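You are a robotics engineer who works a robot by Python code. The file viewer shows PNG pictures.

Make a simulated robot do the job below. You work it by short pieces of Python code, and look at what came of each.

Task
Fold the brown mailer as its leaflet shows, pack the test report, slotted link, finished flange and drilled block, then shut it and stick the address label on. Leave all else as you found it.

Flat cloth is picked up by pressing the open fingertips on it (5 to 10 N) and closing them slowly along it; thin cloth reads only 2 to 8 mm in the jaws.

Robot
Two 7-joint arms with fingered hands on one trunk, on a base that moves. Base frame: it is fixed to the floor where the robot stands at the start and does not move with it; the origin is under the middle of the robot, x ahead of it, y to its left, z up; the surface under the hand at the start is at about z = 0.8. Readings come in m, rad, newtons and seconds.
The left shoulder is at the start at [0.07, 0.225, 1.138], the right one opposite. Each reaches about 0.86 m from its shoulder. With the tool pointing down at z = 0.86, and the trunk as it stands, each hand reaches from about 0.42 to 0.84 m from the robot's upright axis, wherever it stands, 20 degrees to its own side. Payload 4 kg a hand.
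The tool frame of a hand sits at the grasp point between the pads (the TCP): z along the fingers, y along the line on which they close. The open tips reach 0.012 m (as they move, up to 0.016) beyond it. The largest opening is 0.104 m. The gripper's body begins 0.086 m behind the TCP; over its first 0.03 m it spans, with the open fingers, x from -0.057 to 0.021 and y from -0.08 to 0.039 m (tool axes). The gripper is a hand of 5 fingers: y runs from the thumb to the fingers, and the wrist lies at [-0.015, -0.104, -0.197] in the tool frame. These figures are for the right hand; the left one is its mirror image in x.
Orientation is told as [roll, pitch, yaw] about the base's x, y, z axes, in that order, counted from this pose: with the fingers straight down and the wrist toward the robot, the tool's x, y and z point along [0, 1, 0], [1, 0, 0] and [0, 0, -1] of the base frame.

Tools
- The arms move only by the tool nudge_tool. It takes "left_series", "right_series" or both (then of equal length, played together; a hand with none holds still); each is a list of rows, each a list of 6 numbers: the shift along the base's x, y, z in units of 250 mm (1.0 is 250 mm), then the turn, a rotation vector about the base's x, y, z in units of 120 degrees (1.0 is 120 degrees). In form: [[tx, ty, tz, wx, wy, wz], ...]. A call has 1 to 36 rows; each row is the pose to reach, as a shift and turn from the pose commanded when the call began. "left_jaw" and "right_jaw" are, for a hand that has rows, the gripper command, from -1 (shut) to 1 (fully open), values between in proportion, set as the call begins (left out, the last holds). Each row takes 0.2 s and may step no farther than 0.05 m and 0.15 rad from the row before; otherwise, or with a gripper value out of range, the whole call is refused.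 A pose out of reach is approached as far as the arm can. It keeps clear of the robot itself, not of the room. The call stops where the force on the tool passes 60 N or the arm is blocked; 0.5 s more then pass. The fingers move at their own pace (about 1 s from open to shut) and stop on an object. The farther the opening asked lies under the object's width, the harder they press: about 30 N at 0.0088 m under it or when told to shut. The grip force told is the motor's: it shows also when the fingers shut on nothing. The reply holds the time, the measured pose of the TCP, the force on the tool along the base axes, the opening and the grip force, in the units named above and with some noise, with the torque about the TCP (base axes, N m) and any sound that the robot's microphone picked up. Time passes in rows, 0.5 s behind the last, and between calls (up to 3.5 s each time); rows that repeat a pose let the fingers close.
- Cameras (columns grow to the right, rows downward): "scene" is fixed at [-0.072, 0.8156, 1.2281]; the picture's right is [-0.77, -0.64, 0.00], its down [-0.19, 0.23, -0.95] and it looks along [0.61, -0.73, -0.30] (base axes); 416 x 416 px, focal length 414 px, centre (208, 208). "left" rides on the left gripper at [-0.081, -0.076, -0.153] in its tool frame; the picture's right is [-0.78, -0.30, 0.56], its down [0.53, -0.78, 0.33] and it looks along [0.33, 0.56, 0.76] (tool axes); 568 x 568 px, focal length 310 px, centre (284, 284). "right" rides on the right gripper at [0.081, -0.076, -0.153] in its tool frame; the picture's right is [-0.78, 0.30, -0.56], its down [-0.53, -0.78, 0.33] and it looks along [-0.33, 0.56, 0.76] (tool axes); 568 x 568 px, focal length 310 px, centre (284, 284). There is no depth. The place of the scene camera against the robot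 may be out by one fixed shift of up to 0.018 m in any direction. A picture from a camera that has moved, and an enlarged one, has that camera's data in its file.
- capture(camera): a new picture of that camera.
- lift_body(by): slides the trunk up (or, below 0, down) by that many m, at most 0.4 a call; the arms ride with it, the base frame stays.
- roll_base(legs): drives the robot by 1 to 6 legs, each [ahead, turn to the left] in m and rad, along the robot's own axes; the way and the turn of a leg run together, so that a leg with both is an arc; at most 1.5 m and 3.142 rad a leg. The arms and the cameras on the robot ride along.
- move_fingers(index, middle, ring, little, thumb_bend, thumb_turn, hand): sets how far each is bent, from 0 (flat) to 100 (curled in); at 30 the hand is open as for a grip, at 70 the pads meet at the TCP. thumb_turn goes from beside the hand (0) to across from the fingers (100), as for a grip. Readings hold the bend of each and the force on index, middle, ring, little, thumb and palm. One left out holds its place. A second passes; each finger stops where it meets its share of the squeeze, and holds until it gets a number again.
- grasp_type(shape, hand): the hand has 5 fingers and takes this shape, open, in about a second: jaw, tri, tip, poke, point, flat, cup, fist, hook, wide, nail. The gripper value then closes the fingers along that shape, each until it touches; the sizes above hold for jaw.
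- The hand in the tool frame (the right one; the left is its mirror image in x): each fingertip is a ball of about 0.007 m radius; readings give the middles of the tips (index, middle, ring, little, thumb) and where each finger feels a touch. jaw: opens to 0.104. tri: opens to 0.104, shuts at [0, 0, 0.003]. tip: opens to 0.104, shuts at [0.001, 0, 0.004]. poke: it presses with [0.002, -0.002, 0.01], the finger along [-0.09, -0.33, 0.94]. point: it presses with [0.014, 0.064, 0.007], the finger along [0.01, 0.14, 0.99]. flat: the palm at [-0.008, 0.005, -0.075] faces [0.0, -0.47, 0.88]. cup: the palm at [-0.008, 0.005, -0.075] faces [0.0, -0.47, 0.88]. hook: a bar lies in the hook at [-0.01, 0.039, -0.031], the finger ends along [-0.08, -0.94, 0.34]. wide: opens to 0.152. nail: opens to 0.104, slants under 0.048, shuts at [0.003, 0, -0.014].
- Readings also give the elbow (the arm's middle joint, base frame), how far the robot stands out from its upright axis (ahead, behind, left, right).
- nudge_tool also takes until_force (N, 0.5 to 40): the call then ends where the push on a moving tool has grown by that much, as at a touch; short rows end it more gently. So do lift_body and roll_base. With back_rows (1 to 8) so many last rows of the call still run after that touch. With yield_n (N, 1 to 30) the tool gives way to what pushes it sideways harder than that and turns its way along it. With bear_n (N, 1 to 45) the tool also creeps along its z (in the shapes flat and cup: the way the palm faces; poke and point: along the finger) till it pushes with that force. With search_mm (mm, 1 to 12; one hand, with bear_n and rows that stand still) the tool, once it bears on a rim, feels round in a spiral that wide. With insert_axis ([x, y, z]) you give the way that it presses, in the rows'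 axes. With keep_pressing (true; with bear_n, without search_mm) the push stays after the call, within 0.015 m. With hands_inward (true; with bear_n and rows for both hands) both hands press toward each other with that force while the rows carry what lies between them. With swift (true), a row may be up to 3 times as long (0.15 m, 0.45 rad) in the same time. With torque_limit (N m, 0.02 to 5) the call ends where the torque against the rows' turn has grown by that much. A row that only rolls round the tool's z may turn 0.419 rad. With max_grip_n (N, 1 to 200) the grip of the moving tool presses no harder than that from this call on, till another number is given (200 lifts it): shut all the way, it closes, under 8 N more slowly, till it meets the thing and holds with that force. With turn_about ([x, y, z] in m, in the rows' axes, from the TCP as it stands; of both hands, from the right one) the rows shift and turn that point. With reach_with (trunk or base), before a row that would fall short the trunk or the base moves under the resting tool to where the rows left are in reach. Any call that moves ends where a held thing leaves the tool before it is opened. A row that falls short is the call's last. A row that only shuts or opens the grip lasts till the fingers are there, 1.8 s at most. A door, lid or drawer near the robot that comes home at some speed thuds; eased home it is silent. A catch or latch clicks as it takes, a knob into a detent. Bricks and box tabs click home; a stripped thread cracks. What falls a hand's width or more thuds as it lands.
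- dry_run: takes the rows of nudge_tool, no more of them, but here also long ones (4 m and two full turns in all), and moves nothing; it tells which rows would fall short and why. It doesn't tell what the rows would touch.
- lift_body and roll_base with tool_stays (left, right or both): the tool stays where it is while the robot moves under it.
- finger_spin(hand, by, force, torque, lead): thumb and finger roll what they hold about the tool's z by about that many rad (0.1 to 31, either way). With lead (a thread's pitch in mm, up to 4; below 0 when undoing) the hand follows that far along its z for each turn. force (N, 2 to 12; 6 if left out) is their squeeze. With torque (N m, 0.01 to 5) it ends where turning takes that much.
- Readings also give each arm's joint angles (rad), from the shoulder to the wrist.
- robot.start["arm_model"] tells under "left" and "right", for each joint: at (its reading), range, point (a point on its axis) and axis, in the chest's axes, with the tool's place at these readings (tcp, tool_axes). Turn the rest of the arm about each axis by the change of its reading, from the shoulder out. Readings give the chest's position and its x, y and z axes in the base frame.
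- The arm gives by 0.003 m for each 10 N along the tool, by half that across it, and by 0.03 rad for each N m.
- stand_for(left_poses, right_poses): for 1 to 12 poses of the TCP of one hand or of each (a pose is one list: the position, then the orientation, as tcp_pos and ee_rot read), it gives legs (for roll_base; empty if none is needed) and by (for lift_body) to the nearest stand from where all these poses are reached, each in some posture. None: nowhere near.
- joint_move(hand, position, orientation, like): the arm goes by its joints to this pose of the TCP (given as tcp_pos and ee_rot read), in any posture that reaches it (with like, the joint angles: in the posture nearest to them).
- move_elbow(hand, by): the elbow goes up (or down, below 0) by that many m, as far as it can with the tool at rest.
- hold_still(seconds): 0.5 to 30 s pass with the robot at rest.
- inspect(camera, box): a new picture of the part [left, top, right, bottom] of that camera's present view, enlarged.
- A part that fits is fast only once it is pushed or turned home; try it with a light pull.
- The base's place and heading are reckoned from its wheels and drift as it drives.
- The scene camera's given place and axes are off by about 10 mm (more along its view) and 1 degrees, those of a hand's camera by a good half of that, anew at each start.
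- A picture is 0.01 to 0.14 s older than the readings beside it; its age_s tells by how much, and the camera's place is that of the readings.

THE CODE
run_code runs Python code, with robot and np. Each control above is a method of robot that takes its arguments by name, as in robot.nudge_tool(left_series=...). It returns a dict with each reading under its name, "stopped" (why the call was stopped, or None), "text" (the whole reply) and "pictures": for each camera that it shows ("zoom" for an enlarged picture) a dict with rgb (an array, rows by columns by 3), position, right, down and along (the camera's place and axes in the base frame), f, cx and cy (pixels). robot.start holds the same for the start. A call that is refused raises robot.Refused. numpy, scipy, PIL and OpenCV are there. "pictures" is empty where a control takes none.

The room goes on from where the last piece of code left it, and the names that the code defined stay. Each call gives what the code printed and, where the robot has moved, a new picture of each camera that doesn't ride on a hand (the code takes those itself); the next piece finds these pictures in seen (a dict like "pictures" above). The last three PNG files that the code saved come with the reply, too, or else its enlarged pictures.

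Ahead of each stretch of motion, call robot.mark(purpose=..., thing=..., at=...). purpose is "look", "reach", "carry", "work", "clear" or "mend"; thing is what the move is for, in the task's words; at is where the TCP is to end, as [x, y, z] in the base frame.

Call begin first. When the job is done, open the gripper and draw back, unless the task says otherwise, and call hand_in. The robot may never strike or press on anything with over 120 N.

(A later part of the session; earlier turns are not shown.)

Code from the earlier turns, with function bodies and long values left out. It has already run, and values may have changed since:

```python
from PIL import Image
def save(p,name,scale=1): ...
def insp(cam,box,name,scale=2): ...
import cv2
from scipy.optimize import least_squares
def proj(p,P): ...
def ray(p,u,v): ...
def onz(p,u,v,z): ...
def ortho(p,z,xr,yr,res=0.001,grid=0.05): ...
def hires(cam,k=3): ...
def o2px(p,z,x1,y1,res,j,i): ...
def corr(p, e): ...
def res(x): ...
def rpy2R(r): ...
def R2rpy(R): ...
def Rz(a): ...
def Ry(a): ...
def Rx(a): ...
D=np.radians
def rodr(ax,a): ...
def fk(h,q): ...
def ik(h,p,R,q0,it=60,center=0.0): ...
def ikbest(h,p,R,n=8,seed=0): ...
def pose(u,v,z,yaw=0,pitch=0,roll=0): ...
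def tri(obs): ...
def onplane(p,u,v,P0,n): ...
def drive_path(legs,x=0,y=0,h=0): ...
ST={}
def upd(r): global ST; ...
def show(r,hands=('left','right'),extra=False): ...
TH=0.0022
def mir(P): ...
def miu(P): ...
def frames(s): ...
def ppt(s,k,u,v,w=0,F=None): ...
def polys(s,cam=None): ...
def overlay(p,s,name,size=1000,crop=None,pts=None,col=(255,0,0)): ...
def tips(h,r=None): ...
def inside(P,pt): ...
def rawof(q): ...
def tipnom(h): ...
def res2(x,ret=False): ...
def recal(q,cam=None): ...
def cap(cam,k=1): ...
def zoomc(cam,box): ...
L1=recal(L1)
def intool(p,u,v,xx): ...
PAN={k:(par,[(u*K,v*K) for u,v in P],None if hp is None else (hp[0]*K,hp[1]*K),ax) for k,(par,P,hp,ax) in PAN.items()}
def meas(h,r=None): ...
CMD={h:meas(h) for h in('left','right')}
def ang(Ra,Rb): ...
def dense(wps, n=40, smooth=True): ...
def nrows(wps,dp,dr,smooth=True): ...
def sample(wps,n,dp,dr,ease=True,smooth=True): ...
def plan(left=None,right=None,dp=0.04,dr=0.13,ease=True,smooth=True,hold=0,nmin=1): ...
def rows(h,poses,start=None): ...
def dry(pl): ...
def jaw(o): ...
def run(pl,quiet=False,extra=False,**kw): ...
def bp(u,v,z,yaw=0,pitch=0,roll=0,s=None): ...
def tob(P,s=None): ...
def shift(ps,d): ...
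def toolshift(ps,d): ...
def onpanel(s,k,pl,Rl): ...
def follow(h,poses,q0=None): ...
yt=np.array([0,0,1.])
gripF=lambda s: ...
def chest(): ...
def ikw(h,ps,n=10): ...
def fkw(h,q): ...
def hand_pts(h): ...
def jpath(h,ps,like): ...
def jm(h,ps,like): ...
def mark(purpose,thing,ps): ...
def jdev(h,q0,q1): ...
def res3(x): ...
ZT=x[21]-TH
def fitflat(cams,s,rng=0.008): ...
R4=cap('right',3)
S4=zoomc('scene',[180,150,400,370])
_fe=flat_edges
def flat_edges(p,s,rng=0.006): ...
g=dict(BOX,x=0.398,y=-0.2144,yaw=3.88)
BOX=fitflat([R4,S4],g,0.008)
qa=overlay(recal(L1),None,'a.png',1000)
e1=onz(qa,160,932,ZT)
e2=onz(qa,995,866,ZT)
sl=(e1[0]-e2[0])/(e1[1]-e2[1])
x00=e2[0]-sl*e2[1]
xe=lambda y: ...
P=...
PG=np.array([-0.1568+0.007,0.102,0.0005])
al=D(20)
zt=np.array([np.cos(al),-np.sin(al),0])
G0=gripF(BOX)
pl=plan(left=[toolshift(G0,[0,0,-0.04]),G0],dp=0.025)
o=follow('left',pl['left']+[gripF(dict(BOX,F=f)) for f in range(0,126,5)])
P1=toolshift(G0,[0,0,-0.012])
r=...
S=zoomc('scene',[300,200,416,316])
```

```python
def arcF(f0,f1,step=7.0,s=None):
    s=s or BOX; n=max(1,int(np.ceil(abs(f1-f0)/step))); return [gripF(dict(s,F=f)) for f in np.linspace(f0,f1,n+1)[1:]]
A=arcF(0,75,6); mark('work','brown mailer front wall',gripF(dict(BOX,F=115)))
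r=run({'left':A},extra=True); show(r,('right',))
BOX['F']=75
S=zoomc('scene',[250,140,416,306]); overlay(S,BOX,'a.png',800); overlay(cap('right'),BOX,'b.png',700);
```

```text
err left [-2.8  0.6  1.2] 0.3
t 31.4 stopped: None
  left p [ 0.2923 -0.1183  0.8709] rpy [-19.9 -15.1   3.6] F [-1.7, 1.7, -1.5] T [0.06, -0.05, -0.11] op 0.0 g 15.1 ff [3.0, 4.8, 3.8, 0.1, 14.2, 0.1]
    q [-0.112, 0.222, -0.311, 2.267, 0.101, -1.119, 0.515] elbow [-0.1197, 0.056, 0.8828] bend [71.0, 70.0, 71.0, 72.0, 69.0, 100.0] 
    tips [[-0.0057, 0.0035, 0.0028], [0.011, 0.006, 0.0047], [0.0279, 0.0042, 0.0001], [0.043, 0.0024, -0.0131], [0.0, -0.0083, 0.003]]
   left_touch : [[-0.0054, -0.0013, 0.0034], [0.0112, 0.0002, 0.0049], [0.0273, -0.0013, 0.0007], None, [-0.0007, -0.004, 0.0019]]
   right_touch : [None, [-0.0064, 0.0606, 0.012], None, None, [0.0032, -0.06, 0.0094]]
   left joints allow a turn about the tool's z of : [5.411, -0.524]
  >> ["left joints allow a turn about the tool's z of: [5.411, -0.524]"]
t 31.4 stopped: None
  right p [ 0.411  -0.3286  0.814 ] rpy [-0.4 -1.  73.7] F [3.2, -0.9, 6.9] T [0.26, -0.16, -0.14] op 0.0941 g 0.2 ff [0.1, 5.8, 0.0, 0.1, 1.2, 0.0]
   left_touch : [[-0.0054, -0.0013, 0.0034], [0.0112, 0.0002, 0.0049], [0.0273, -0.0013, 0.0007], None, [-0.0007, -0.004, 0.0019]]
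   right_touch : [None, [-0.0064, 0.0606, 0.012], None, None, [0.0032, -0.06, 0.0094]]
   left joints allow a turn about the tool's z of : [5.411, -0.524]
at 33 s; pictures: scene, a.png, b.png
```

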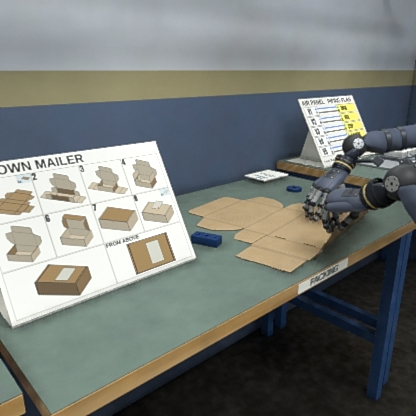

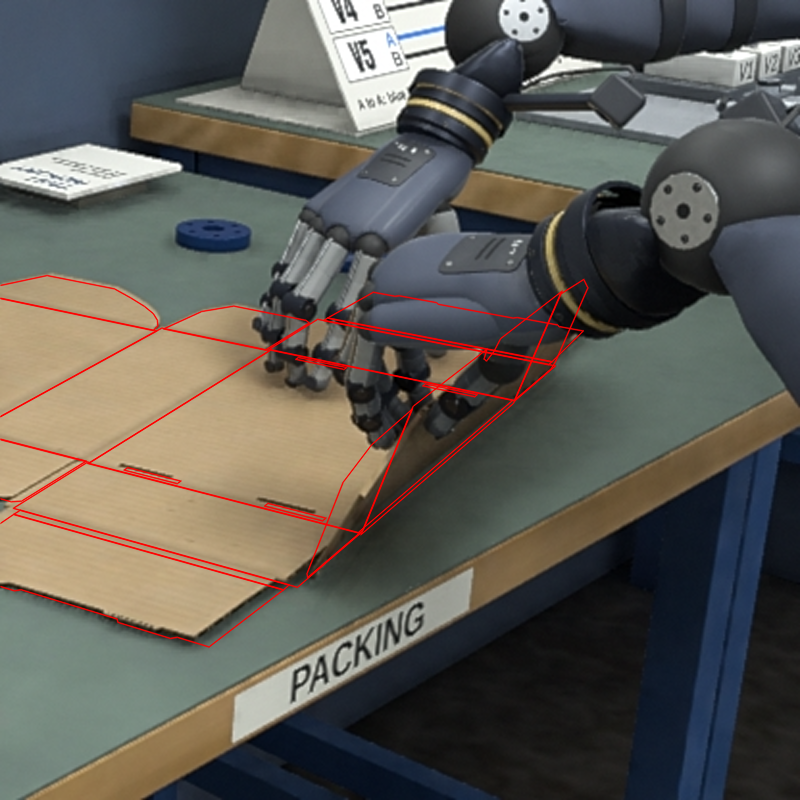

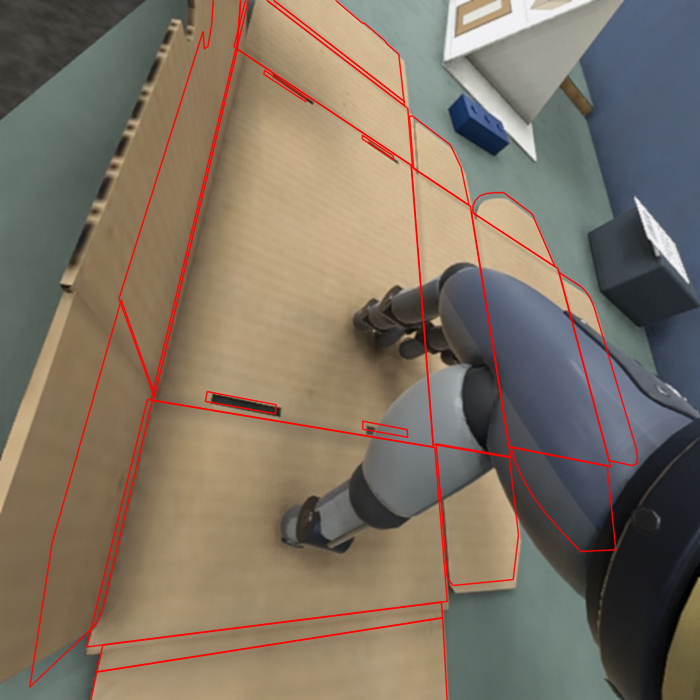

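```python
SIG={'x':0.01,'y':0.01,'z':0.003,'yaw':3,'roll':3,'pitch':3}
def fitpts(obs,keys,s,sig=None,verbose=True):
    # obs: (picture,(panel,u,v[,w]),(px,py))
    s=dict(s); x0=np.array([s[k] for k in keys],float); sg=np.array([(sig or {}).get(k,SIG.get(k,40)) for k in keys],float)
    def f(z):
        t=dict(s); t.update(zip(keys,x0+z*sg)); F=frames(t); r=[]
        for p,m,uv in obs:
            P=ppt(t,*m,F=F) if len(m)==4 else ppt(t,*m,0,F=F); dist=(P-p['position'])@p['along']
            r+=list((proj(p,P)-uv)*dist/p['f']/0.0015)
        return np.r_[r,z]
    o=least_squares(f,np.zeros(len(keys)),loss='soft_l1'); s.update(zip(keys,x0+o.x*sg))
    if verbose: print({k:round(float(s[k]),4 if k in 'xyz' else 1) for k in keys},'res mm',(np.linalg.norm(o.fun[:-len(keys)].reshape(-1,2),axis=1)*1.5).round(1))
    return s
def occluded(s,F,cam,P,own):
    o=cam['position']; occ=np.zeros(len(P),bool)
    for k,(par,poly,_,_) in PAN.items():
        R,t=F[k]; n=R[:,2]; d=P-o; den=d@n; den[np.abs(den)<1e-9]=1e-9
        lam=((t-o)@n)/den; X=(o+d*lam[:,None]-t)@R
        c=(lam>0)&((1-lam)*np.linalg.norm(d,axis=1)>0.005)&(own!=k)
        Pp=np.array(poly); c&=(X[:,0]>Pp[:,0].min())&(X[:,0]<Pp[:,0].max())&(X[:,1]>Pp[:,1].min())&(X[:,1]<Pp[:,1].max())
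        for i in np.where(c&~occ)[0]: occ[i]=inside(poly,X[i,:2])
    return occ
def overlay2(p,s,name,size=900,crop=None,pts=None):
    q=overlay(p,None,name,size,crop,pts); im=q['rgb'].copy(); F=frames(s)
    for k,P in polys(s,p):
        for i in range(len(P)):
            A,B=P[i],P[(i+1)%len(P)]; n=max(2,int(np.linalg.norm(B-A)/0.004)); X=A+np.linspace(0,1,n+1)[:,None]*(B-A)
            ok=((X-p['position'])@p['along']>0.02)&~occluded(s,F,p,X,np.array([k if k!='slot' else 'base']*len(X)))
            uv=proj(q,X)-0.5
            for j in range(0,n):
                if ok[j] and ok[j+1] and np.abs(uv[j:j+2]).max()<5000: cv2.line(im,tuple(np.round(uv[j]*16).astype(int).tolist()),tuple(np.round((0.4*uv[j]+0.6*uv[j+1])*16).astype(int).tolist()),(255,0,0),1,cv2.LINE_AA,4)
    Image.fromarray(im).save(name); return q
R5=cap('right',2); q=overlay2(R5,BOX,'a.png',1000); L5=cap('left',2); ql=overlay2(L5,BOX,'b.png',1000)
```

```text
at 39 s; pictures: a.png, b.png
```

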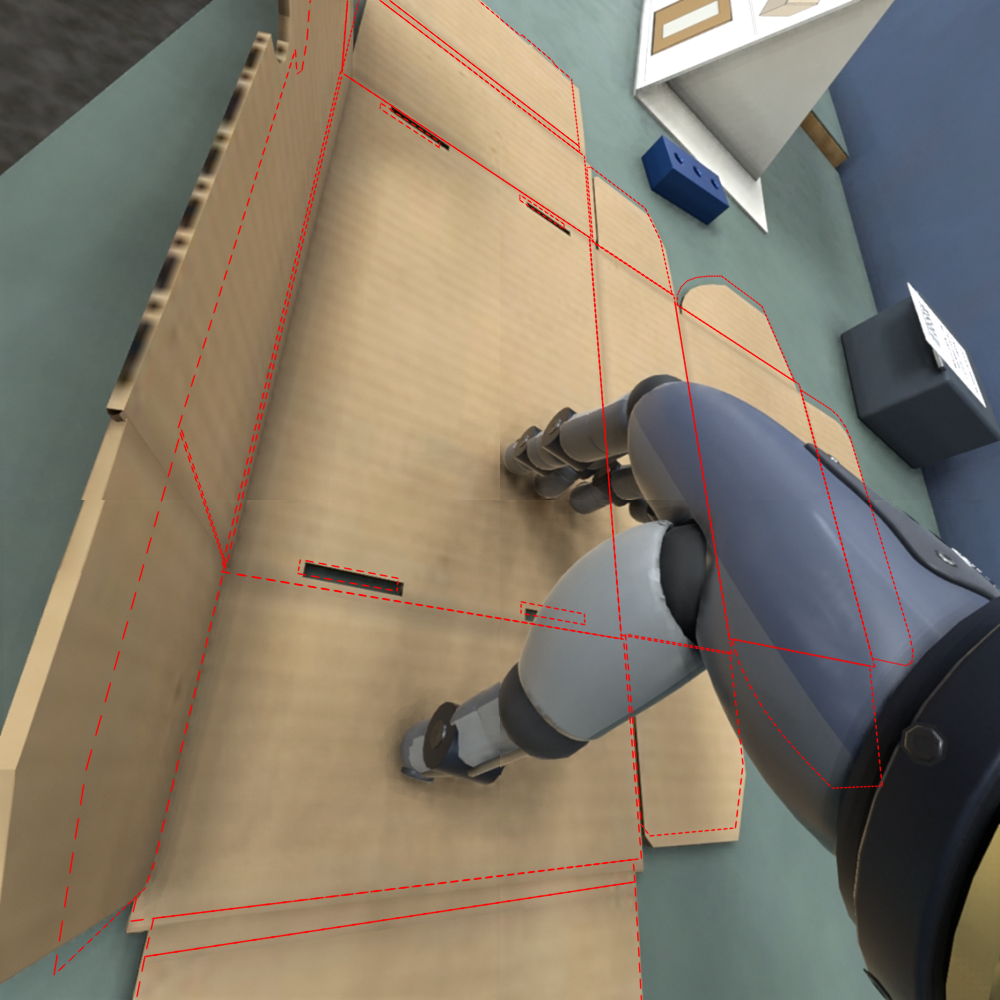

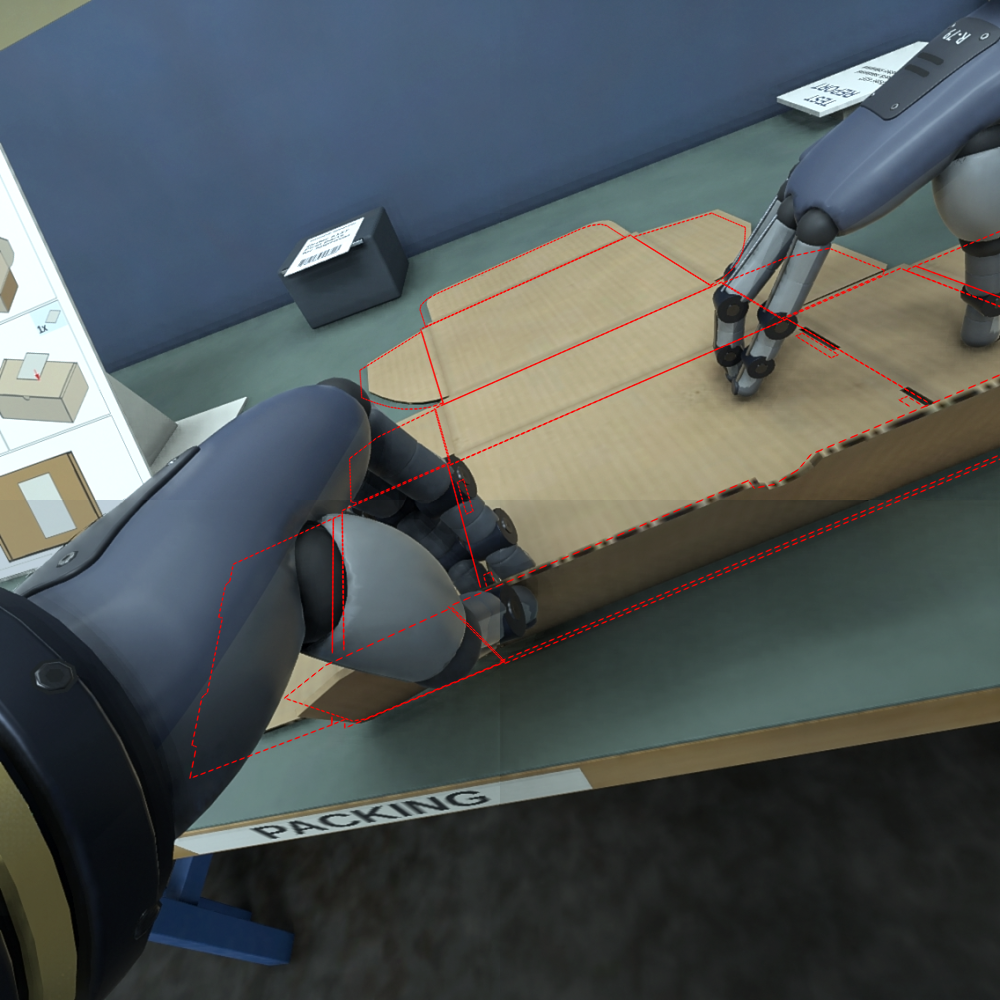

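```python
w=TH/2
obs=[(q,('F',-0.1568,-0.1204,w),(121,410)),(q,('F',-0.1568,-0.011,w),(269,34)),(q,('base',-0.0581,-0.1143,w),(306,562)),(q,('base',-0.0256,-0.1187,w),(402,596)),(q,('sR',0.0801,-0.2013,w),(643,871)),(q,('sR',-0.0801,-0.2013,w),(127,932)),(q,('eBR',0.139,-0.1945,w),(738,840)),(q,('base',-0.0581,0.1165,w),(391,108)),(q,('base',-0.0256,0.1165,w),(449,148)),
(ql,('F',-0.1568,0.011),(757,482)),(ql,('F',-0.1568,-0.011),(818,456)),(ql,('fR',0.2807,-0.1807,w),(713,211)),(ql,('fL',0.2807,0.1807,w),(366,368)),(ql,('base',0.0581,-0.1165,w),(803,329)),(ql,('base',0.0256,-0.1165,w),(838,348))]
s5=fitpts(obs,['x','y','z','yaw','roll','pitch','F'],BOX,sig={'z':0.001})
r=upd(robot.hold_still(seconds=0.5)); show(r)
R,t=frames(s5)['F']; print('tcp in wall',R.T@(meas('left')[0]-t),PG, (tips('left')-t)@R)
```

```text
{'x': 0.401, 'y': -0.2161, 'z': 0.8031, 'yaw': 3.2, 'roll': -0.2, 'pitch': 0.7, 'F': 68.4} res mm [1.3 1.  0.  0.3 1.1 0.5 0.6 0.6 0.5 1.1 1.4 4.2 0.5 0.4 1.5]
t 39.9 stopped: None
  left p [ 0.2943 -0.1184  0.87  ] rpy [-20.  -15.4   3.6] F [-2.0, 2.4, -2.7] T [0.07, -0.05, -0.14] op 0.0 g 14.8 ff [3.2, 5.7, 3.8, 0.0, 14.0, 0.0]
  right p [ 0.4116 -0.3298  0.8128] rpy [-0.2 -0.9 73.7] F [0.1, -1.3, 6.9] T [0.24, -0.11, -0.06] op 0.0961 g 0.0 ff [0.0, 5.7, 0.0, 0.0, 0.8, 0.0]
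   left_touch : [[-0.006, -0.0014, 0.004], [0.0116, 0.0007, 0.005], [0.0272, -0.0013, -0.0002], None, [-0.0004, -0.0042, 0.0022]]
   right_touch : [None, [-0.0083, 0.0615, 0.0115], None, None, [0.0006, -0.0607, 0.0072]]
tcp in wall [-0.1487  0.1033  0.0028] [-0.1498  0.102   0.0005] [[-0.1476  0.097   0.0062]
 [-0.1401  0.1129  0.0066]
 [-0.1388  0.1295  0.0059]
 [-0.1463  0.1482  0.0047]
 [-0.1476  0.1026 -0.0049]]
at 40 s; pictures: scene
```

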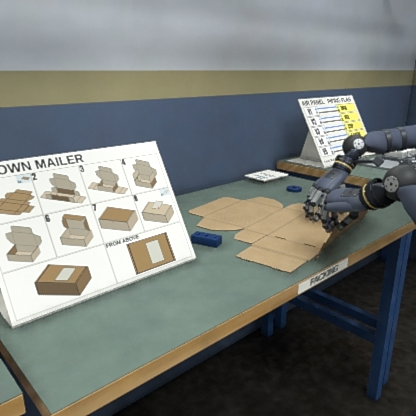

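```python
def rotabout(ps,c,ax,a):
    r=rodr(np.array(ax,float)/np.linalg.norm(ax),D(a)); return (c+r@(ps[0]-c),r@ps[1])
def arc(ps,c,ax,a,step=6.):
    n=max(1,int(np.ceil(abs(a)/step))); return [rotabout(ps,c,ax,t) for t in np.linspace(0,a,n+1)[1:]]
def hinge(s,k):
    par,_,hp,ax=PAN[k]; R,t=frames(s)[par]; return R@np.array([hp[0],hp[1],0])+t,R@np.array(ax,float)
BOX.update(x=s5['x']-0.0005,y=s5['y'],yaw=s5['yaw'],F=69)
c,ax=hinge(BOX,'F'); c[2]+=0.0005
A=arc(CMD['left'],c,ax,47,6)
r=run({'left':A+[A[-1]]*2},extra=True); show(r,('right',))
BOX['F']=116
R6=cap('right',1); q=overlay2(R6,BOX,'a.png',800); L6=cap('left',1); ql=overlay2(L6,BOX,'b.png',800)
```

```text
err left [-0.8  1.6  2.1] 0.6
t 44.2 stopped: None
  left p [ 0.3508 -0.1142  0.8655] rpy [-19.5  31.5   3.8] F [-2.4, 3.6, 0.6] T [-0.03, -0.06, -0.16] op 0.0 g 15.1 ff [3.0, 6.0, 4.2, 0.0, 14.8, 0.1]
    q [0.578, 0.227, -0.398, 1.614, 0.644, -1.822, 0.724] elbow [0.0891, 0.0678, 0.9467] bend [71.0, 70.0, 71.0, 72.0, 69.0, 100.0] 
    tips [[-0.0057, 0.0035, 0.0028], [0.011, 0.0045, 0.0042], [0.0279, 0.0042, 0.0001], [0.043, 0.0024, -0.0131], [0.0004, -0.009, 0.0027]]
   left_touch : [[-0.0058, -0.0006, 0.0037], [0.0116, 0.0001, 0.0046], [0.0275, -0.001, 0.0003], None, [-0.0008, -0.003, 0.0024]]
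   right_touch : [None, [-0.0093, 0.0625, 0.0113], None, None, None]
   left joints allow a turn about the tool's z of : [2.094, -1.92]
  >> ["left joints allow a turn about the tool's z of: [2.094, -1.92]"]
t 44.2 stopped: None
  right p [ 0.4117 -0.3297  0.8127] rpy [-0.4 -1.1 73.8] F [1.1, -2.3, 8.3] T [0.4, -0.25, -0.12] op 0.098 g 0.0 ff [0.0, 7.9, 0.0, 0.0, 0.3, 0.0]
   left_touch : [[-0.0058, -0.0006, 0.0037], [0.0116, 0.0001, 0.0046], [0.0275, -0.001, 0.0003], None, [-0.0008, -0.003, 0.0024]]
   right_touch : [None, [-0.0093, 0.0625, 0.0113], None, None, None]
   left joints allow a turn about the tool's z of : [2.094, -1.92]
at 46 s; pictures: scene, a.png, b.png
```

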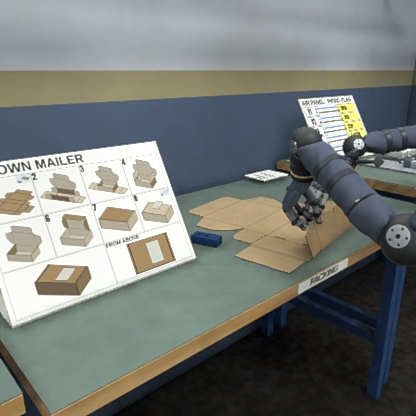

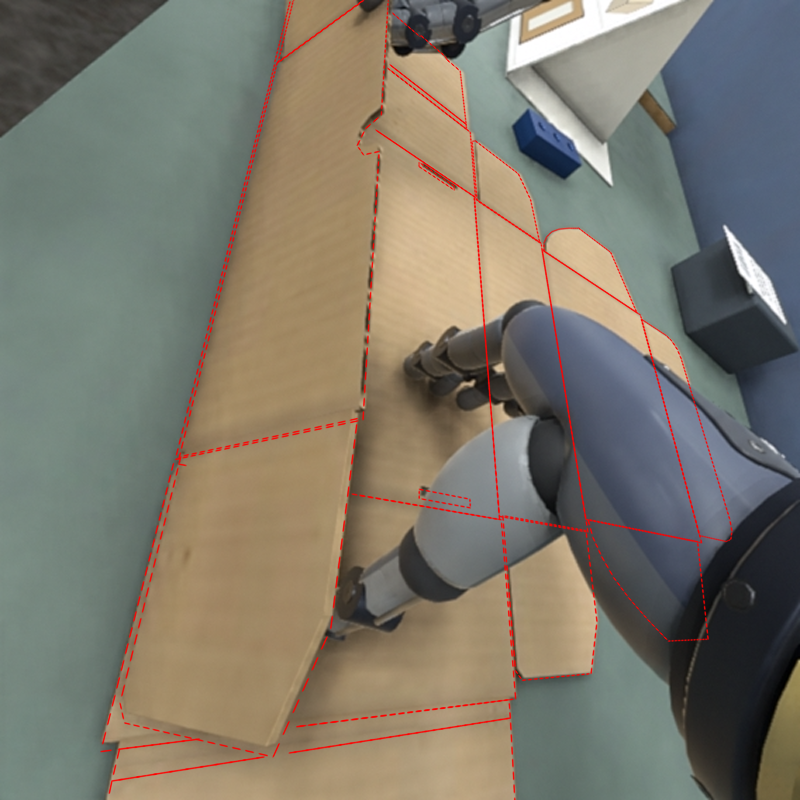

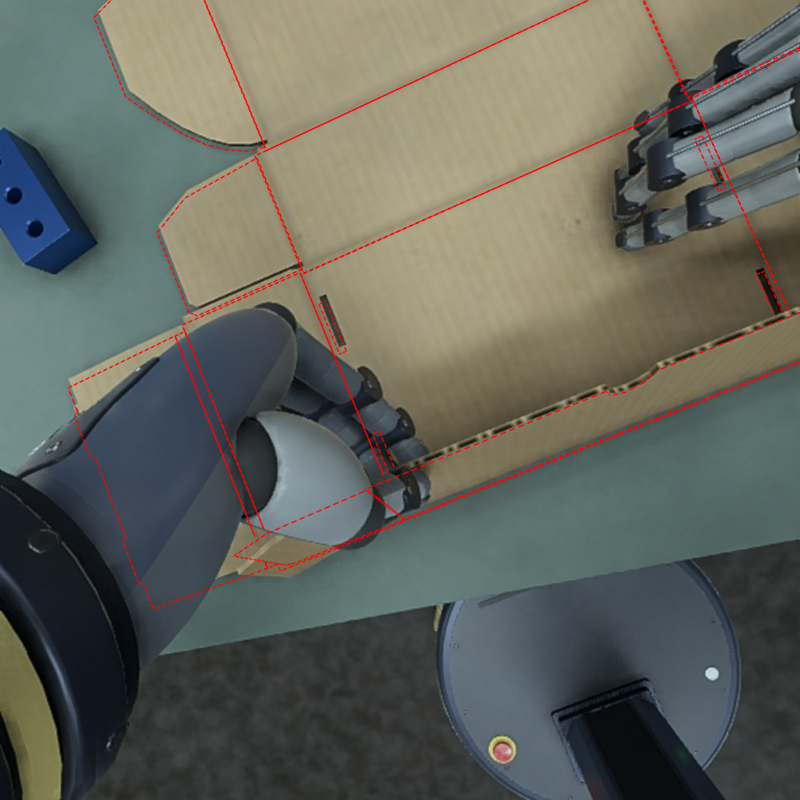

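```python
A=arc(CMD['left'],c,ax,-32,7); mark('work','brown mailer front wall',A[-1])
r=run({'left':A},left_jaw=jaw(0.06))
BOX['F']=90
R7=cap('right',1); q=overlay2(R7,BOX,'a.png',800); L7=cap('left',1); ql=overlay2(L7,BOX,'b.png',800)
```

```text
err left [-0.5  1.4  1. ] 0.3
t 47.6 stopped: None
  left p [ 0.3129 -0.1165  0.8738] rpy [-19.6  -0.2   4. ] F [-0.8, 0.4, -0.4] T [0.0, 0.0, 0.0] op 0.0608 g 0.1 ff [0.0, 0.1, 0.0, 0.1, 0.0, 0.1]
   right_touch : [None, [-0.0081, 0.0623, 0.011], None, None, [0.0011, -0.0586, 0.0089]]
   left joints allow a turn about the tool's z of : [4.014, -0.873]
  >> ["left joints allow a turn about the tool's z of: [4.014, -0.873]"]
at 49 s; pictures: scene, a.png, b.png
```

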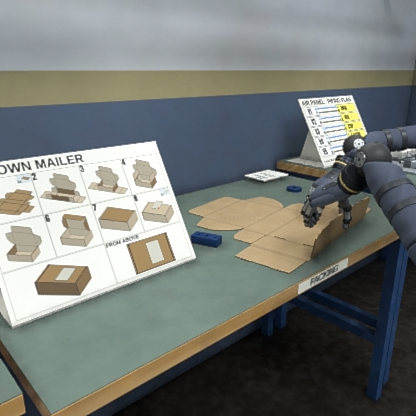

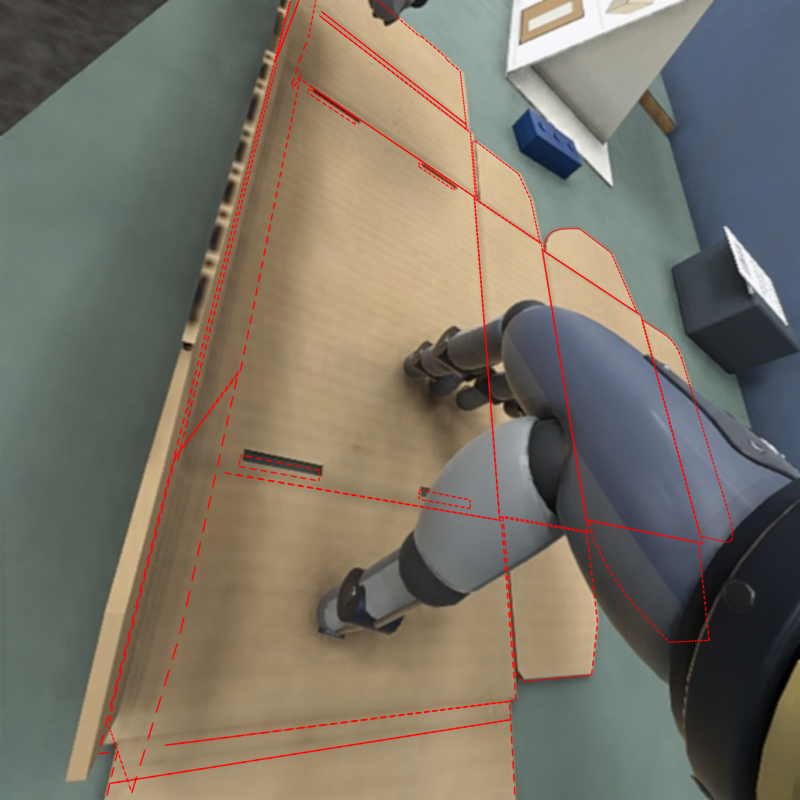

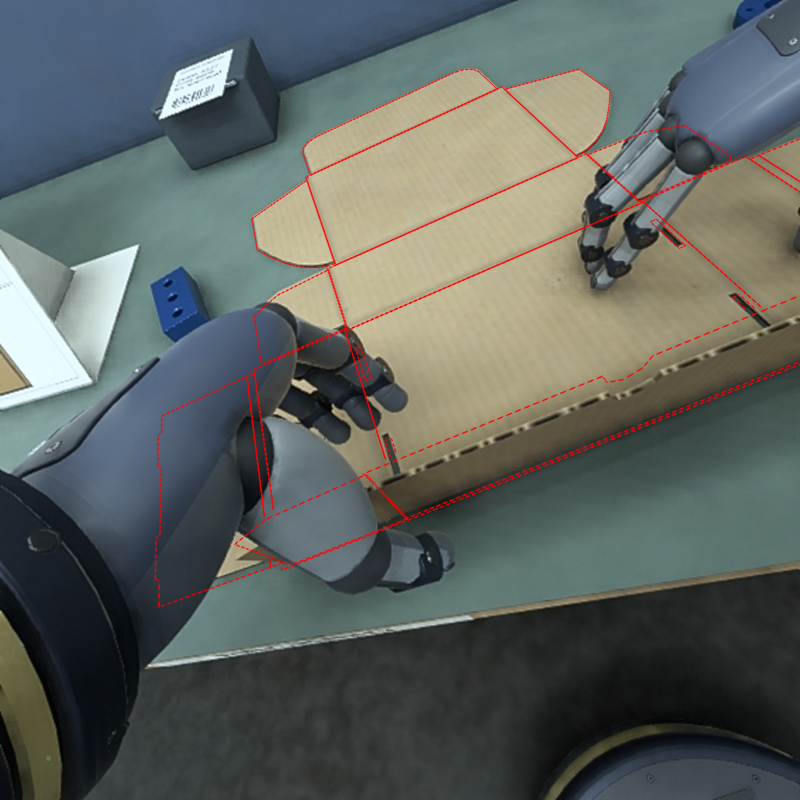

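```python
obs=[(q,('F',-0.1568,-0.1204),(188,347)),(q,('eFR',-0.139,-0.1945),(76,780)),(q,('base',-0.0581,-0.1143,w),(245,450)),(q,('base',-0.0256,-0.1187,w),(321,476)),(q,('sR',0.0801,-0.2013,w),(516,700)),(q,('eBR',0.139,-0.1945,w),(592,673)),(q,('base',-0.0581,0.1165,w),(313,89)),(q,('base',-0.0256,0.1165,w),(358,121)),
(ql,('F',-0.1568,0.011),(607,395)),(ql,('F',-0.1568,-0.011),(660,374)),(ql,('fR',0.2807,-0.1807,w),(580,70)),(ql,('fL',0.2807,0.1807,w),(254,218)),(ql,('base',-0.0256,-0.1165,w),(733,295)),(ql,('base',0.0256,-0.1165,w),(681,244)),(ql,('base',-0.0256,0.1165,w),(388,433))]
s7=fitpts(obs,['x','y','yaw','F','eFR'],BOX)
```

```text
{'x': 0.402, 'y': -0.2146, 'yaw': 2.7, 'F': 81.5, 'eFR': -0.5} res mm [1.1 0.7 0.6 0.5 0.8 0.8 1.5 1.3 0.7 0.5 1.2 2.  1.  2.3 3.5]
at 49 s; pictures: none, as the robot has not moved
```

```python
BOX.update(x=s7['x'],y=s7['y'],yaw=s7['yaw'],F=81.5)
# chains (right hand, tool frame): MCP,PIP,DIP,tip at bend 30 and 70
CH30=np.array([[[0.006,0.020,-0.077],[0.006,0.0437,-0.035],[0.006,0.051,-0.013],[0.006,0.059,0.003]],
[[-0.011,0.030,-0.078],[-0.011,0.063,-0.040],[-0.011,0.063,-0.014],[-0.011,0.059,0.004]],
[[-0.027,0.029,-0.078],[-0.028,0.056,-0.041],[-0.028,0.059,-0.018],[-0.028,0.060,0.0]],
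[[-0.042,0.025,-0.078],[-0.043,0.040,-0.048],[-0.043,0.049,-0.032],[-0.043,0.057,-0.019]],
[[0,-0.031,-0.089],[0,-0.042,-0.050],[0,-0.0515,-0.017],[0,-0.060,0.002]]])
CH70=np.array([[[0.006,0.020,-0.077],[0.006,0.022,-0.032],[0.006,0.014,-0.012],[0.006,0.007,0.004]],
[[-0.011,0.030,-0.078],[-0.011,0.037,-0.028],[-0.011,0.021,-0.008],[-0.011,0.007,0.004]],
[[-0.027,0.029,-0.078],[-0.027,0.032,-0.032],[-0.027,0.02,-0.013],[-0.027,0.008,0.0]],
[[-0.042,0.025,-0.078],[-0.042,0.022,-0.044],[-0.042,0.016,-0.027],[-0.042,0.010,-0.012]],
[[0,-0.031,-0.089],[0,-0.024,-0.049],[0,-0.018,-0.015],[0,-0.008,0.003]]])
FN=['idx','mid','ring','lit','thumb']
def handmodel(h,op=0.104,ch=None):
    if ch is None: t=op/0.104; ch=CH70*(1-t)+CH30*t
    S=[];N=[]
    for f in range(5):
        rad=[0.011,0.0095,0.0085,0.007] if f<4 else [0.017,0.011,0.010,0.0075]
        for j in range(3):
            for t in (0,0.33,0.66): S.append(np.r_[ch[f,j]*(1-t)+ch[f,j+1]*t,rad[j]*(1-t)+rad[j+1]*t]); N.append(FN[f]+str(j))
        S.append(np.r_[ch[f,3],rad[3]]); N.append(FN[f]+'tip')
    for xx in(0.006,-0.009,-0.025,-0.04):
        for y,z,rr in((0.012,-0.086,0.015),(-0.006,-0.096,0.017),(-0.025,-0.108,0.018),(-0.043,-0.12,0.019)): S.append([xx*(1 if y>-0.04 else 0.7)-(0 if y>-0.04 else 0.005),y,z,rr]); N.append('palm')
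    for t,rr in((0.075,0.036),(0.045,0.03),(0,0.048)): S.append([-0.015,-0.104+0.6*t,-0.197+0.8*t,rr]); N.append('wrist')
    S.append([0.083,-0.08,-0.158,0.022]); N.append('cam'); S.append([0.045,-0.08,-0.158,0.008]); N.append('cam')
    S=np.array(S)
    if h=='left': S[:,0]*=-1
    return S,N
def world(M,ps): return M[0][:,:3]@ps[1].T+ps[0],M[0][:,3],M[1]
def polydist(X,poly):
    P=np.array(poly); A=P; Bv=np.roll(P,-1,0)-P; d=X[:,None,:2]-A[None]; t=np.clip((d*Bv).sum(2)/(Bv*Bv).sum(1),0,1)
    e=np.linalg.norm(d-t[...,None]*Bv,axis=2).min(1)
    cr=((A[None,:,1]>X[:,None,1])!=((A+Bv)[None,:,1]>X[:,None,1]))&(X[:,None,0]<A[None,:,0]+Bv[None,:,0]*(X[:,None,1]-A[None,:,1])/np.where(np.abs(Bv[:,1])<1e-12,1e-12,Bv[:,1])[None])
    e[cr.sum(1)%2==1]=0
    return np.hypot(e,X[:,2])-TH/2
def clear(M,ps,s,thr=0.012,other=None,skip=()):
    W,rad,N=world(M,ps); out=[]; F=frames(s)
    on=W[:,0]>xe(W[:,1])-rad; d=np.where(on,W[:,2]-ZT-rad,1); i=d.argmin()
    if d[i]<thr: out.append('table:%s %.0f'%(N[i],d[i]*1000))
    for k,(par,poly,_,_) in PAN.items():
        if k in skip: continue
        R,t=F[k]; d=polydist((W-t)@R,poly)-rad; i=d.argmin()
        if d[i]<thr: out.append('%s:%s %.0f'%(k,N[i],d[i]*1000))
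    if other is not None:
        W2,r2,N2=world(*other); d=np.linalg.norm(W[:,None]-W2[None],axis=2)-rad[:,None]-r2[None]; i,j=np.unravel_index(d.argmin(),d.shape)
        if d[i,j]<0.04: out.append('hands:%s-%s %.0f'%(N[i],N2[j],d[i,j]*1000))
    return ', '.join(out)
def Rzy(z,y):
    z=np.array(z,float); z/=np.linalg.norm(z); y=np.array(y,float); y-=z*(y@z); y/=np.linalg.norm(y); return np.stack([np.cross(y,z),y,z],1)
def gripFL(s,v=-0.012,depth=0.024,tilt=12): return onpanel(s,'F',[-0.1568+depth,v,0.0],Rzy([np.cos(D(tilt)),-np.sin(D(tilt)),0],[0,0,1]))
def rolled(s,roll,vp=0.19):
    # right side up for roll<0
    t=dict(s,roll=roll); p=np.array([s['x'],s['y'],s['z']])+Rz(D(s['yaw']))@([0,vp,0]+Rx(D(roll))@[0,-vp,0]); t['x'],t['y'],t['z']=p; return t
def gripLid(s,u=0.238,v=-0.128,tilt=5,slope=0,back=0):
    z=np.array([-np.sin(D(tilt)),np.cos(D(tilt)),0])*np.cos(D(slope))+[0,0,-np.sin(D(slope))]
    return toolshift(onpanel(s,'lid',[u,v,0],Rzy(z,[0,0,-1])),[0,0,-back])
sU=rolled(dict(BOX,F=90),-13)
for bk in(0.08,0.04,0): print(bk,clear(handmodel('right',0.03),gripLid(sU,back=bk),sU,0.02))
Lp=bp(-0.0788+0.003,0.0,0.0155); Lp=(Lp[0],Lp[1]@Ry(D(-12))); print(Lp[1][:,2])
for B in(25,30,45,90,110,126):
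    s=dict(BOX,F=90,B=B,lid=5 if B>40 else 0); print(B,clear(handmodel('right',0.0),gripLid(s),s,0.02,(handmodel('left',0.1),Lp),skip=('lid','fR')),'|| L',clear(handmodel('left',0.1),Lp,s,0.03,skip=('base',)))
# stand after an arc
def vchest(legs,dz=0):
    x,y,h=ST['robot x, y, heading']; x,y,h=drive_path(legs,x,y,h)[-1]; return np.array([x,y,ST['chest position'][2]+dz]),Rz(h)
def follow(h,poses,q0=None,ch=None):
    q=np.array(q0 if q0 is not None else ST[h+'_joint angles']); c,C=ch or chest(); out=[]
    for p,R in poses:
        q,e,m,P=ik(h,C.T@(p-c),C.T@R,q,center=0.1); out.append((q.copy(),e,m,P@C.T+c))
    return out
def summ(o): return 'margin %.2f err %.4f step %.2f'%(min(a[2] for a in o),max(a[1] for a in o),np.abs(np.diff([a[0] for a in o],axis=0)).max()),o[0][0].round(2),o[-1][0].round(2)
path=[gripLid(sU,back=0.09),gripLid(sU)]+[gripLid(dict(BOX,B=B,lid=5)) for B in range(25,127,5)]
for legs,dz in(([[0.08,0.25]],0),([[0.10,0.25]],0),([[0.08,0.35]],0),([[0.14,0]],0)):
    c,C=vchest(legs,dz); print(legs,dz)
    for m,q,P in ikbest('right',C.T@(path[0][0]-c),C.T@path[0][1],10)[:4:2]: print('   R',summ(follow('right',path,q,(c,C))))
    print('   L',summ(follow('left',[gripFL(dict(BOX,F=90))]*3+[gripFL(sU),Lp],None,(c,C))))
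```

```text
0.08 
0.04 fR:midtip 14
0 lid:idxtip 17, fR:idx0 13
[ 0.0098 -0.2077 -0.9781]
25 table:ring1 20 || L table:midtip 2, F:palm 3
30  || L table:midtip 2, F:palm 3
45  || L table:midtip 2, F:palm 3
90  || L table:midtip 2, F:palm 3
110  || L table:midtip 2, F:palm 3
126 table:wrist 11 || L table:midtip 2, F:palm 3, tk:wrist 22
[[0.08, 0.25]] 0
   L ('margin 0.39 err 0.0000 step 0.22', array([ 0.34, -0.  , -1.04,  1.97, -0.05, -1.57,  0.9 ]), array([ 0.46,  0.14, -1.19,  1.92,  0.04, -1.44,  1.1 ]))
[[0.1, 0.25]] 0
   R ('margin 0.00 err 0.1408 step 0.50', array([ 1.17,  0.72, -1.16,  0.38, -1.13,  1.54, -1.86]), array([ 0.25, -0.32,  1.24,  1.73, -1.57,  1.96, -3.  ]))
   R ('margin 0.00 err 0.1408 step 0.51', array([ 1.2 ,  0.73, -1.31,  0.38, -1.  ,  1.52, -1.87]), array([ 0.25, -0.32,  1.24,  1.73, -1.57,  1.96, -3.  ]))
   L ('margin 0.34 err 0.0000 step 0.22', array([ 0.29, -0.  , -1.05,  2.02, -0.1 , -1.59,  0.89]), array([ 0.39,  0.13, -1.18,  1.97, -0.02, -1.47,  1.06]))
[[0.08, 0.35]] 0
   R ('margin 0.00 err 0.1377 step 0.54', array([ 1.18,  0.71, -0.75,  0.13, -1.52,  1.64, -1.98]), array([ 0.3 , -0.26,  1.38,  1.7 , -1.57,  1.99, -3.  ]))
   R ('margin 0.00 err 0.1377 step 0.54', array([ 1.19,  0.72, -0.91,  0.13, -1.36,  1.63, -1.99]), array([ 0.3 , -0.26,  1.38,  1.7 , -1.57,  1.99, -3.  ]))
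   L ('margin 0.34 err 0.0000 step 0.21', array([ 0.39, -0.07, -1.11,  1.89, -0.02, -1.53,  0.89]), array([ 0.55,  0.07, -1.3 ,  1.84,  0.1 , -1.4 ,  1.12]))
[[0.14, 0]] 0
   R ('margin 0.00 err 0.1510 step 0.46', array([ 1.3 ,  0.42, -1.57,  0.35, -0.86,  1.47, -1.85]), array([ 0.09, -0.39,  0.83,  1.74, -1.57,  1.83, -3.  ]))
   R ('margin 0.00 err 0.1510 step 0.45', array([ 1.25,  0.42, -1.27,  0.35, -1.14,  1.51, -1.82]), array([ 0.09, -0.39,  0.83,  1.74, -1.57,  1.83, -3.  ]))
   L ('margin 0.04 err 0.0000 step 0.27', array([ 0.02,  0.14, -0.9 ,  2.31, -0.29, -1.65,  0.88]), array([-0.06,  0.19, -0.85,  2.24, -0.29, -1.49,  0.89]))
at 49 s; pictures: none, as the robot has not moved
```

```python
def lidpath(u=0.232):
    return [gripLid(sU,u,tilt=-12,back=0.085),gripLid(sU,u,tilt=-6,back=0.04),gripLid(sU,u,tilt=6)]+[gripLid(dict(BOX,B=B,lid=4),u,tilt=6) for B in range(25,127,5)]
path=lidpath()
for legs,dz in(([[0.08,0.25]],0),([[0.09,0.3]],0),([[0.09,0.3]],-0.05),([[0.11,0.3]],0)):
    c,C=vchest(legs,dz); print(legs,dz)
    q,e,m,P=ik('right',C.T@(path[0][0]-c),C.T@path[0][1],[1.1,0.7,-1.1,0.7,2.0,-1.5,1.3],center=0.5)
    o=follow('right',path,q,(c,C)); print('   R',summ(o)); print('     ',o[2][0].round(2),o[10][0].round(2),o[16][0].round(2),'elbow',tob(o[-1][3][3]).round(2))
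    print('   L',summ(follow('left',[gripFL(dict(BOX,F=90))]*3+[gripFL(sU),Lp],None,(c,C))))
for bk,ps in zip((0.085,0.04,0),path): print(bk,clear(handmodel('right',0.035),ps,sU,0.02))
```

```text
[[0.08, 0.25]] 0
   R ('margin 0.47 err 0.0000 step 0.41', array([ 0.73,  0.96, -0.67,  1.09,  1.77, -1.23,  1.81]), array([-0.2 ,  0.07,  0.57,  1.71,  2.07, -1.3 , -0.71]))
      [ 1.05  0.59 -0.78  0.51  1.66 -1.5   1.45] [ 0.15  0.64  0.09  1.54  1.63 -0.98  0.81] [-0.09  0.33  0.41  1.78  1.71 -1.01  0.2 ] elbow [-0.39 -0.23  0.08]
   L ('margin 0.39 err 0.0000 step 0.22', array([ 0.34, -0.  , -1.04,  1.97, -0.05, -1.57,  0.9 ]), array([ 0.46,  0.14, -1.19,  1.92,  0.04, -1.44,  1.1 ]))
[[0.09, 0.3]] 0
   R ('margin 0.45 err 0.0000 step 0.44', array([ 0.59,  1.06, -0.59,  1.18,  1.82, -1.19,  1.82]), array([-0.25,  0.05,  0.65,  1.74,  2.09, -1.32, -0.71]))
      [ 0.93  0.73 -0.73  0.72  1.7  -1.48  1.54] [ 0.04  0.65  0.21  1.6   1.64 -0.99  0.81] [-0.16  0.3   0.51  1.83  1.73 -1.04  0.19] elbow [-0.39 -0.23  0.08]
   L ('margin 0.37 err 0.0000 step 0.22', array([ 0.34, -0.03, -1.08,  1.96, -0.06, -1.56,  0.89]), array([ 0.47,  0.11, -1.24,  1.9 ,  0.04, -1.44,  1.1 ]))
[[0.09, 0.3]] -0.05
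   R ('margin 0.46 err 0.0000 step 0.43', array([ 0.69,  1.14, -0.66,  1.26,  1.88, -1.21,  1.9 ]), array([-0.26,  0.06,  0.67,  1.9 ,  2.07, -1.26, -0.56]))
      [ 0.99  0.81 -0.79  0.85  1.76 -1.51  1.64] [ 0.05  0.74  0.21  1.69  1.65 -0.98  0.95] [-0.16  0.37  0.52  1.94  1.69 -1.01  0.37] elbow [-0.39 -0.23  0.03]
   L ('margin 0.29 err 0.0000 step 0.22', array([ 0.46, -0.06, -1.09,  2.03,  0.02, -1.72,  0.94]), array([ 0.71,  0.12, -1.35,  1.99,  0.21, -1.55,  1.27]))
[[0.11, 0.3]] 0
   R ('margin 0.43 err 0.0000 step 0.48', array([ 0.51,  1.12, -0.56,  1.28,  1.86, -1.14,  1.84]), array([-0.31,  0.03,  0.66,  1.78,  2.11, -1.34, -0.72]))
      [ 0.84  0.8  -0.71  0.89  1.73 -1.45  1.6 ] [-0.04  0.64  0.25  1.67  1.64 -0.99  0.82] [-0.22  0.28  0.55  1.88  1.74 -1.06  0.19] elbow [-0.39 -0.22  0.09]
   L ('margin 0.35 err 0.0000 step 0.22', array([ 0.28, -0.03, -1.1 ,  2.01, -0.11, -1.59,  0.88]), array([ 0.39,  0.1 , -1.22,  1.95, -0.03, -1.47,  1.06]))
0.085 
0.04 fR:midtip 16
0 lid:idxtip 19, fR:idx0 13
at 49 s; pictures: none, as the robot has not moved
```

```python
mark('reach','brown mailer lid',gripLid(sU,0.232,tilt=6))
r=upd(robot.roll_base(legs=[[0.09,0.3]],tool_stays='both')); show(r,extra=True); print(r['robot x, y, heading'],r['chest position'])
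for h in CMD: CMD[h]=meas(h)
R8=cap('right',1); q=overlay2(R8,BOX,'a.png',800); L8=cap('left',1); ql=overlay2(L8,BOX,'b.png',800)
```

```text
t 53.2 stopped: None
  left p [ 0.3124 -0.1161  0.8739] rpy [-19.6  -0.1   3.7] F [0.3, -0.7, -0.2] T [0.03, 0.02, -0.01] op 0.0603 g 0.1 ff [0.0, 0.1, 0.0, 0.0, 0.1, 0.0]
    q [0.216, 0.206, -0.744, 2.192, 0.218, -1.477, 0.719] elbow [-0.0219, 0.0911, 0.8901] bend [47.0, 47.0, 47.0, 47.0, 47.0, 100.0] 
    tips [[-0.0051, 0.0369, 0.0034], [0.0108, 0.037, 0.0037], [0.029, 0.0369, -0.0006], [0.0434, 0.0408, -0.0121], [0.0006, -0.0379, 0.0028]]
  right p [ 0.4115 -0.3278  0.8129] rpy [-0.3 -1.  74.2] F [0.1, 2.8, 9.7] T [0.41, -0.19, 0.04] op 0.095 g 0.0 ff [0.0, 7.9, 0.0, 0.0, 1.2, 0.0]
    q [0.707, 1.318, -1.265, 2.005, 1.372, -0.539, -0.36] elbow [0.2476, -0.6778, 1.1352] bend [30.0, 29.0, 30.0, 30.0, 38.0, 97.0] 
    tips [[0.0071, 0.057, 0.0023], [-0.0122, 0.0613, 0.0035], [-0.0283, 0.0588, 0.0], [-0.0434, 0.0565, -0.0188], [0.0014, -0.0572, 0.0017]]
   right_touch : [None, [-0.0087, 0.0629, 0.0103], None, None, [0.0013, -0.058, 0.008]]
[-0.0667, -0.2216, 0.358] [-0.0714, -0.2212, 1.2064]
at 55 s; pictures: scene, a.png, b.png
```

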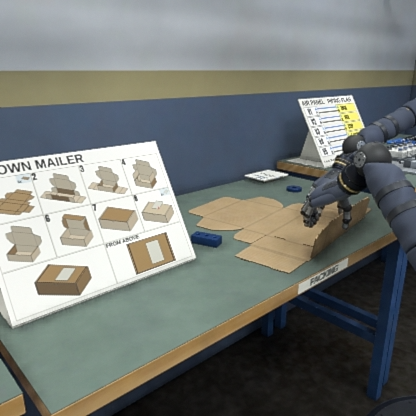

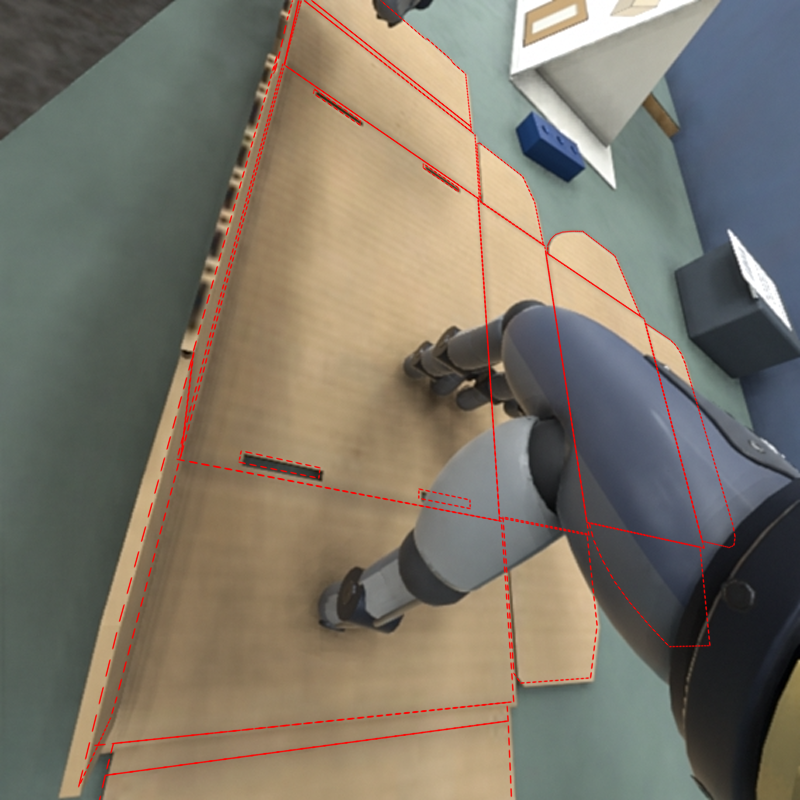

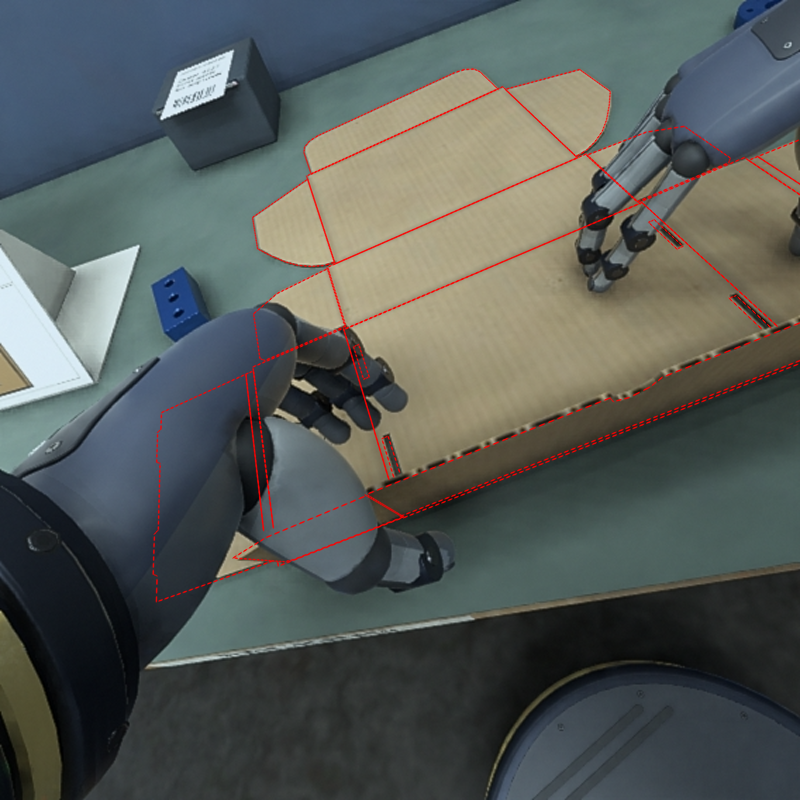

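```python
def bq(u,v,z,zdir,ydir,s=None):
    s=s or BOX; Rb=Rz(D(s['yaw'])); return np.array([s['x'],s['y'],ZT])+Rb@np.array([u,v,z],float),Rb@Rzy(zdir,ydir)
def chk(pl,s,op,thr=0.012,skip={},step=2):
    n=len(next(iter(pl.values())))
    for h in pl:
        oh='left' if h=='right' else 'right'
        M=op[h] if isinstance(op[h],tuple) else handmodel(h,op[h]); M2=op[oh] if isinstance(op[oh],tuple) else handmodel(oh,op[oh])
        for i in list(range(0,n-1,step))+[n-1]:
            si=s[i] if isinstance(s,list) else s
            t=clear(M,pl[h][i],si,thr,(M2,pl[oh][i] if oh in pl else CMD[oh]),skip.get(h,()))
            if t: print('  ',h,i,t)
        print(h,n,'rows',summ(follow(h,pl[h])))
GL=gripFL(BOX)
Rmid=bq(0.13,-0.25,0.15,[0.25,1,-0.45],[1,0,-0.35])
pl=plan(left=[GL],right=[shift(CMD['right'],[0.005,-0.005,0.04]),bq(0.06,-0.19,0.12,[0.1,0.45,-1],[0.8,0.6,0]),Rmid])
chk(pl,BOX,{'left':0.05,'right':0.07}); dry(pl)
```

```text
left 19 rows ('margin 0.33 err 0.0000 step 0.07', array([ 0.28,  0.26, -0.81,  2.19,  0.24, -1.46,  0.8 ]), array([ 0.41,  0.08, -1.26,  2.01, -0.15, -1.47,  1.08]))
right 19 rows ('margin 0.00 err 0.0037 step 0.32', array([ 0.7 ,  1.34, -1.21,  2.03,  1.42, -0.58, -0.38]), array([ 2.15,  1.8 , -2.57,  1.81,  2.45, -0.18,  0.3 ]))
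every row is in reach
left fingertips at the last pose, as now bent (base frame): [[0.354, -0.237, 0.857], [0.353, -0.22, 0.854], [0.352, -0.203, 0.854], [0.353, -0.185, 0.863], [0.279, -0.234, 0.846]]
right fingertips at the last pose, as now bent (base frame): [[0.598, -0.471, 0.937], [0.594, -0.476, 0.921], [0.588, -0.486, 0.907], [0.579, -0.507, 0.902], [0.486, -0.443, 0.957]]
at 55 s; pictures: scene
```

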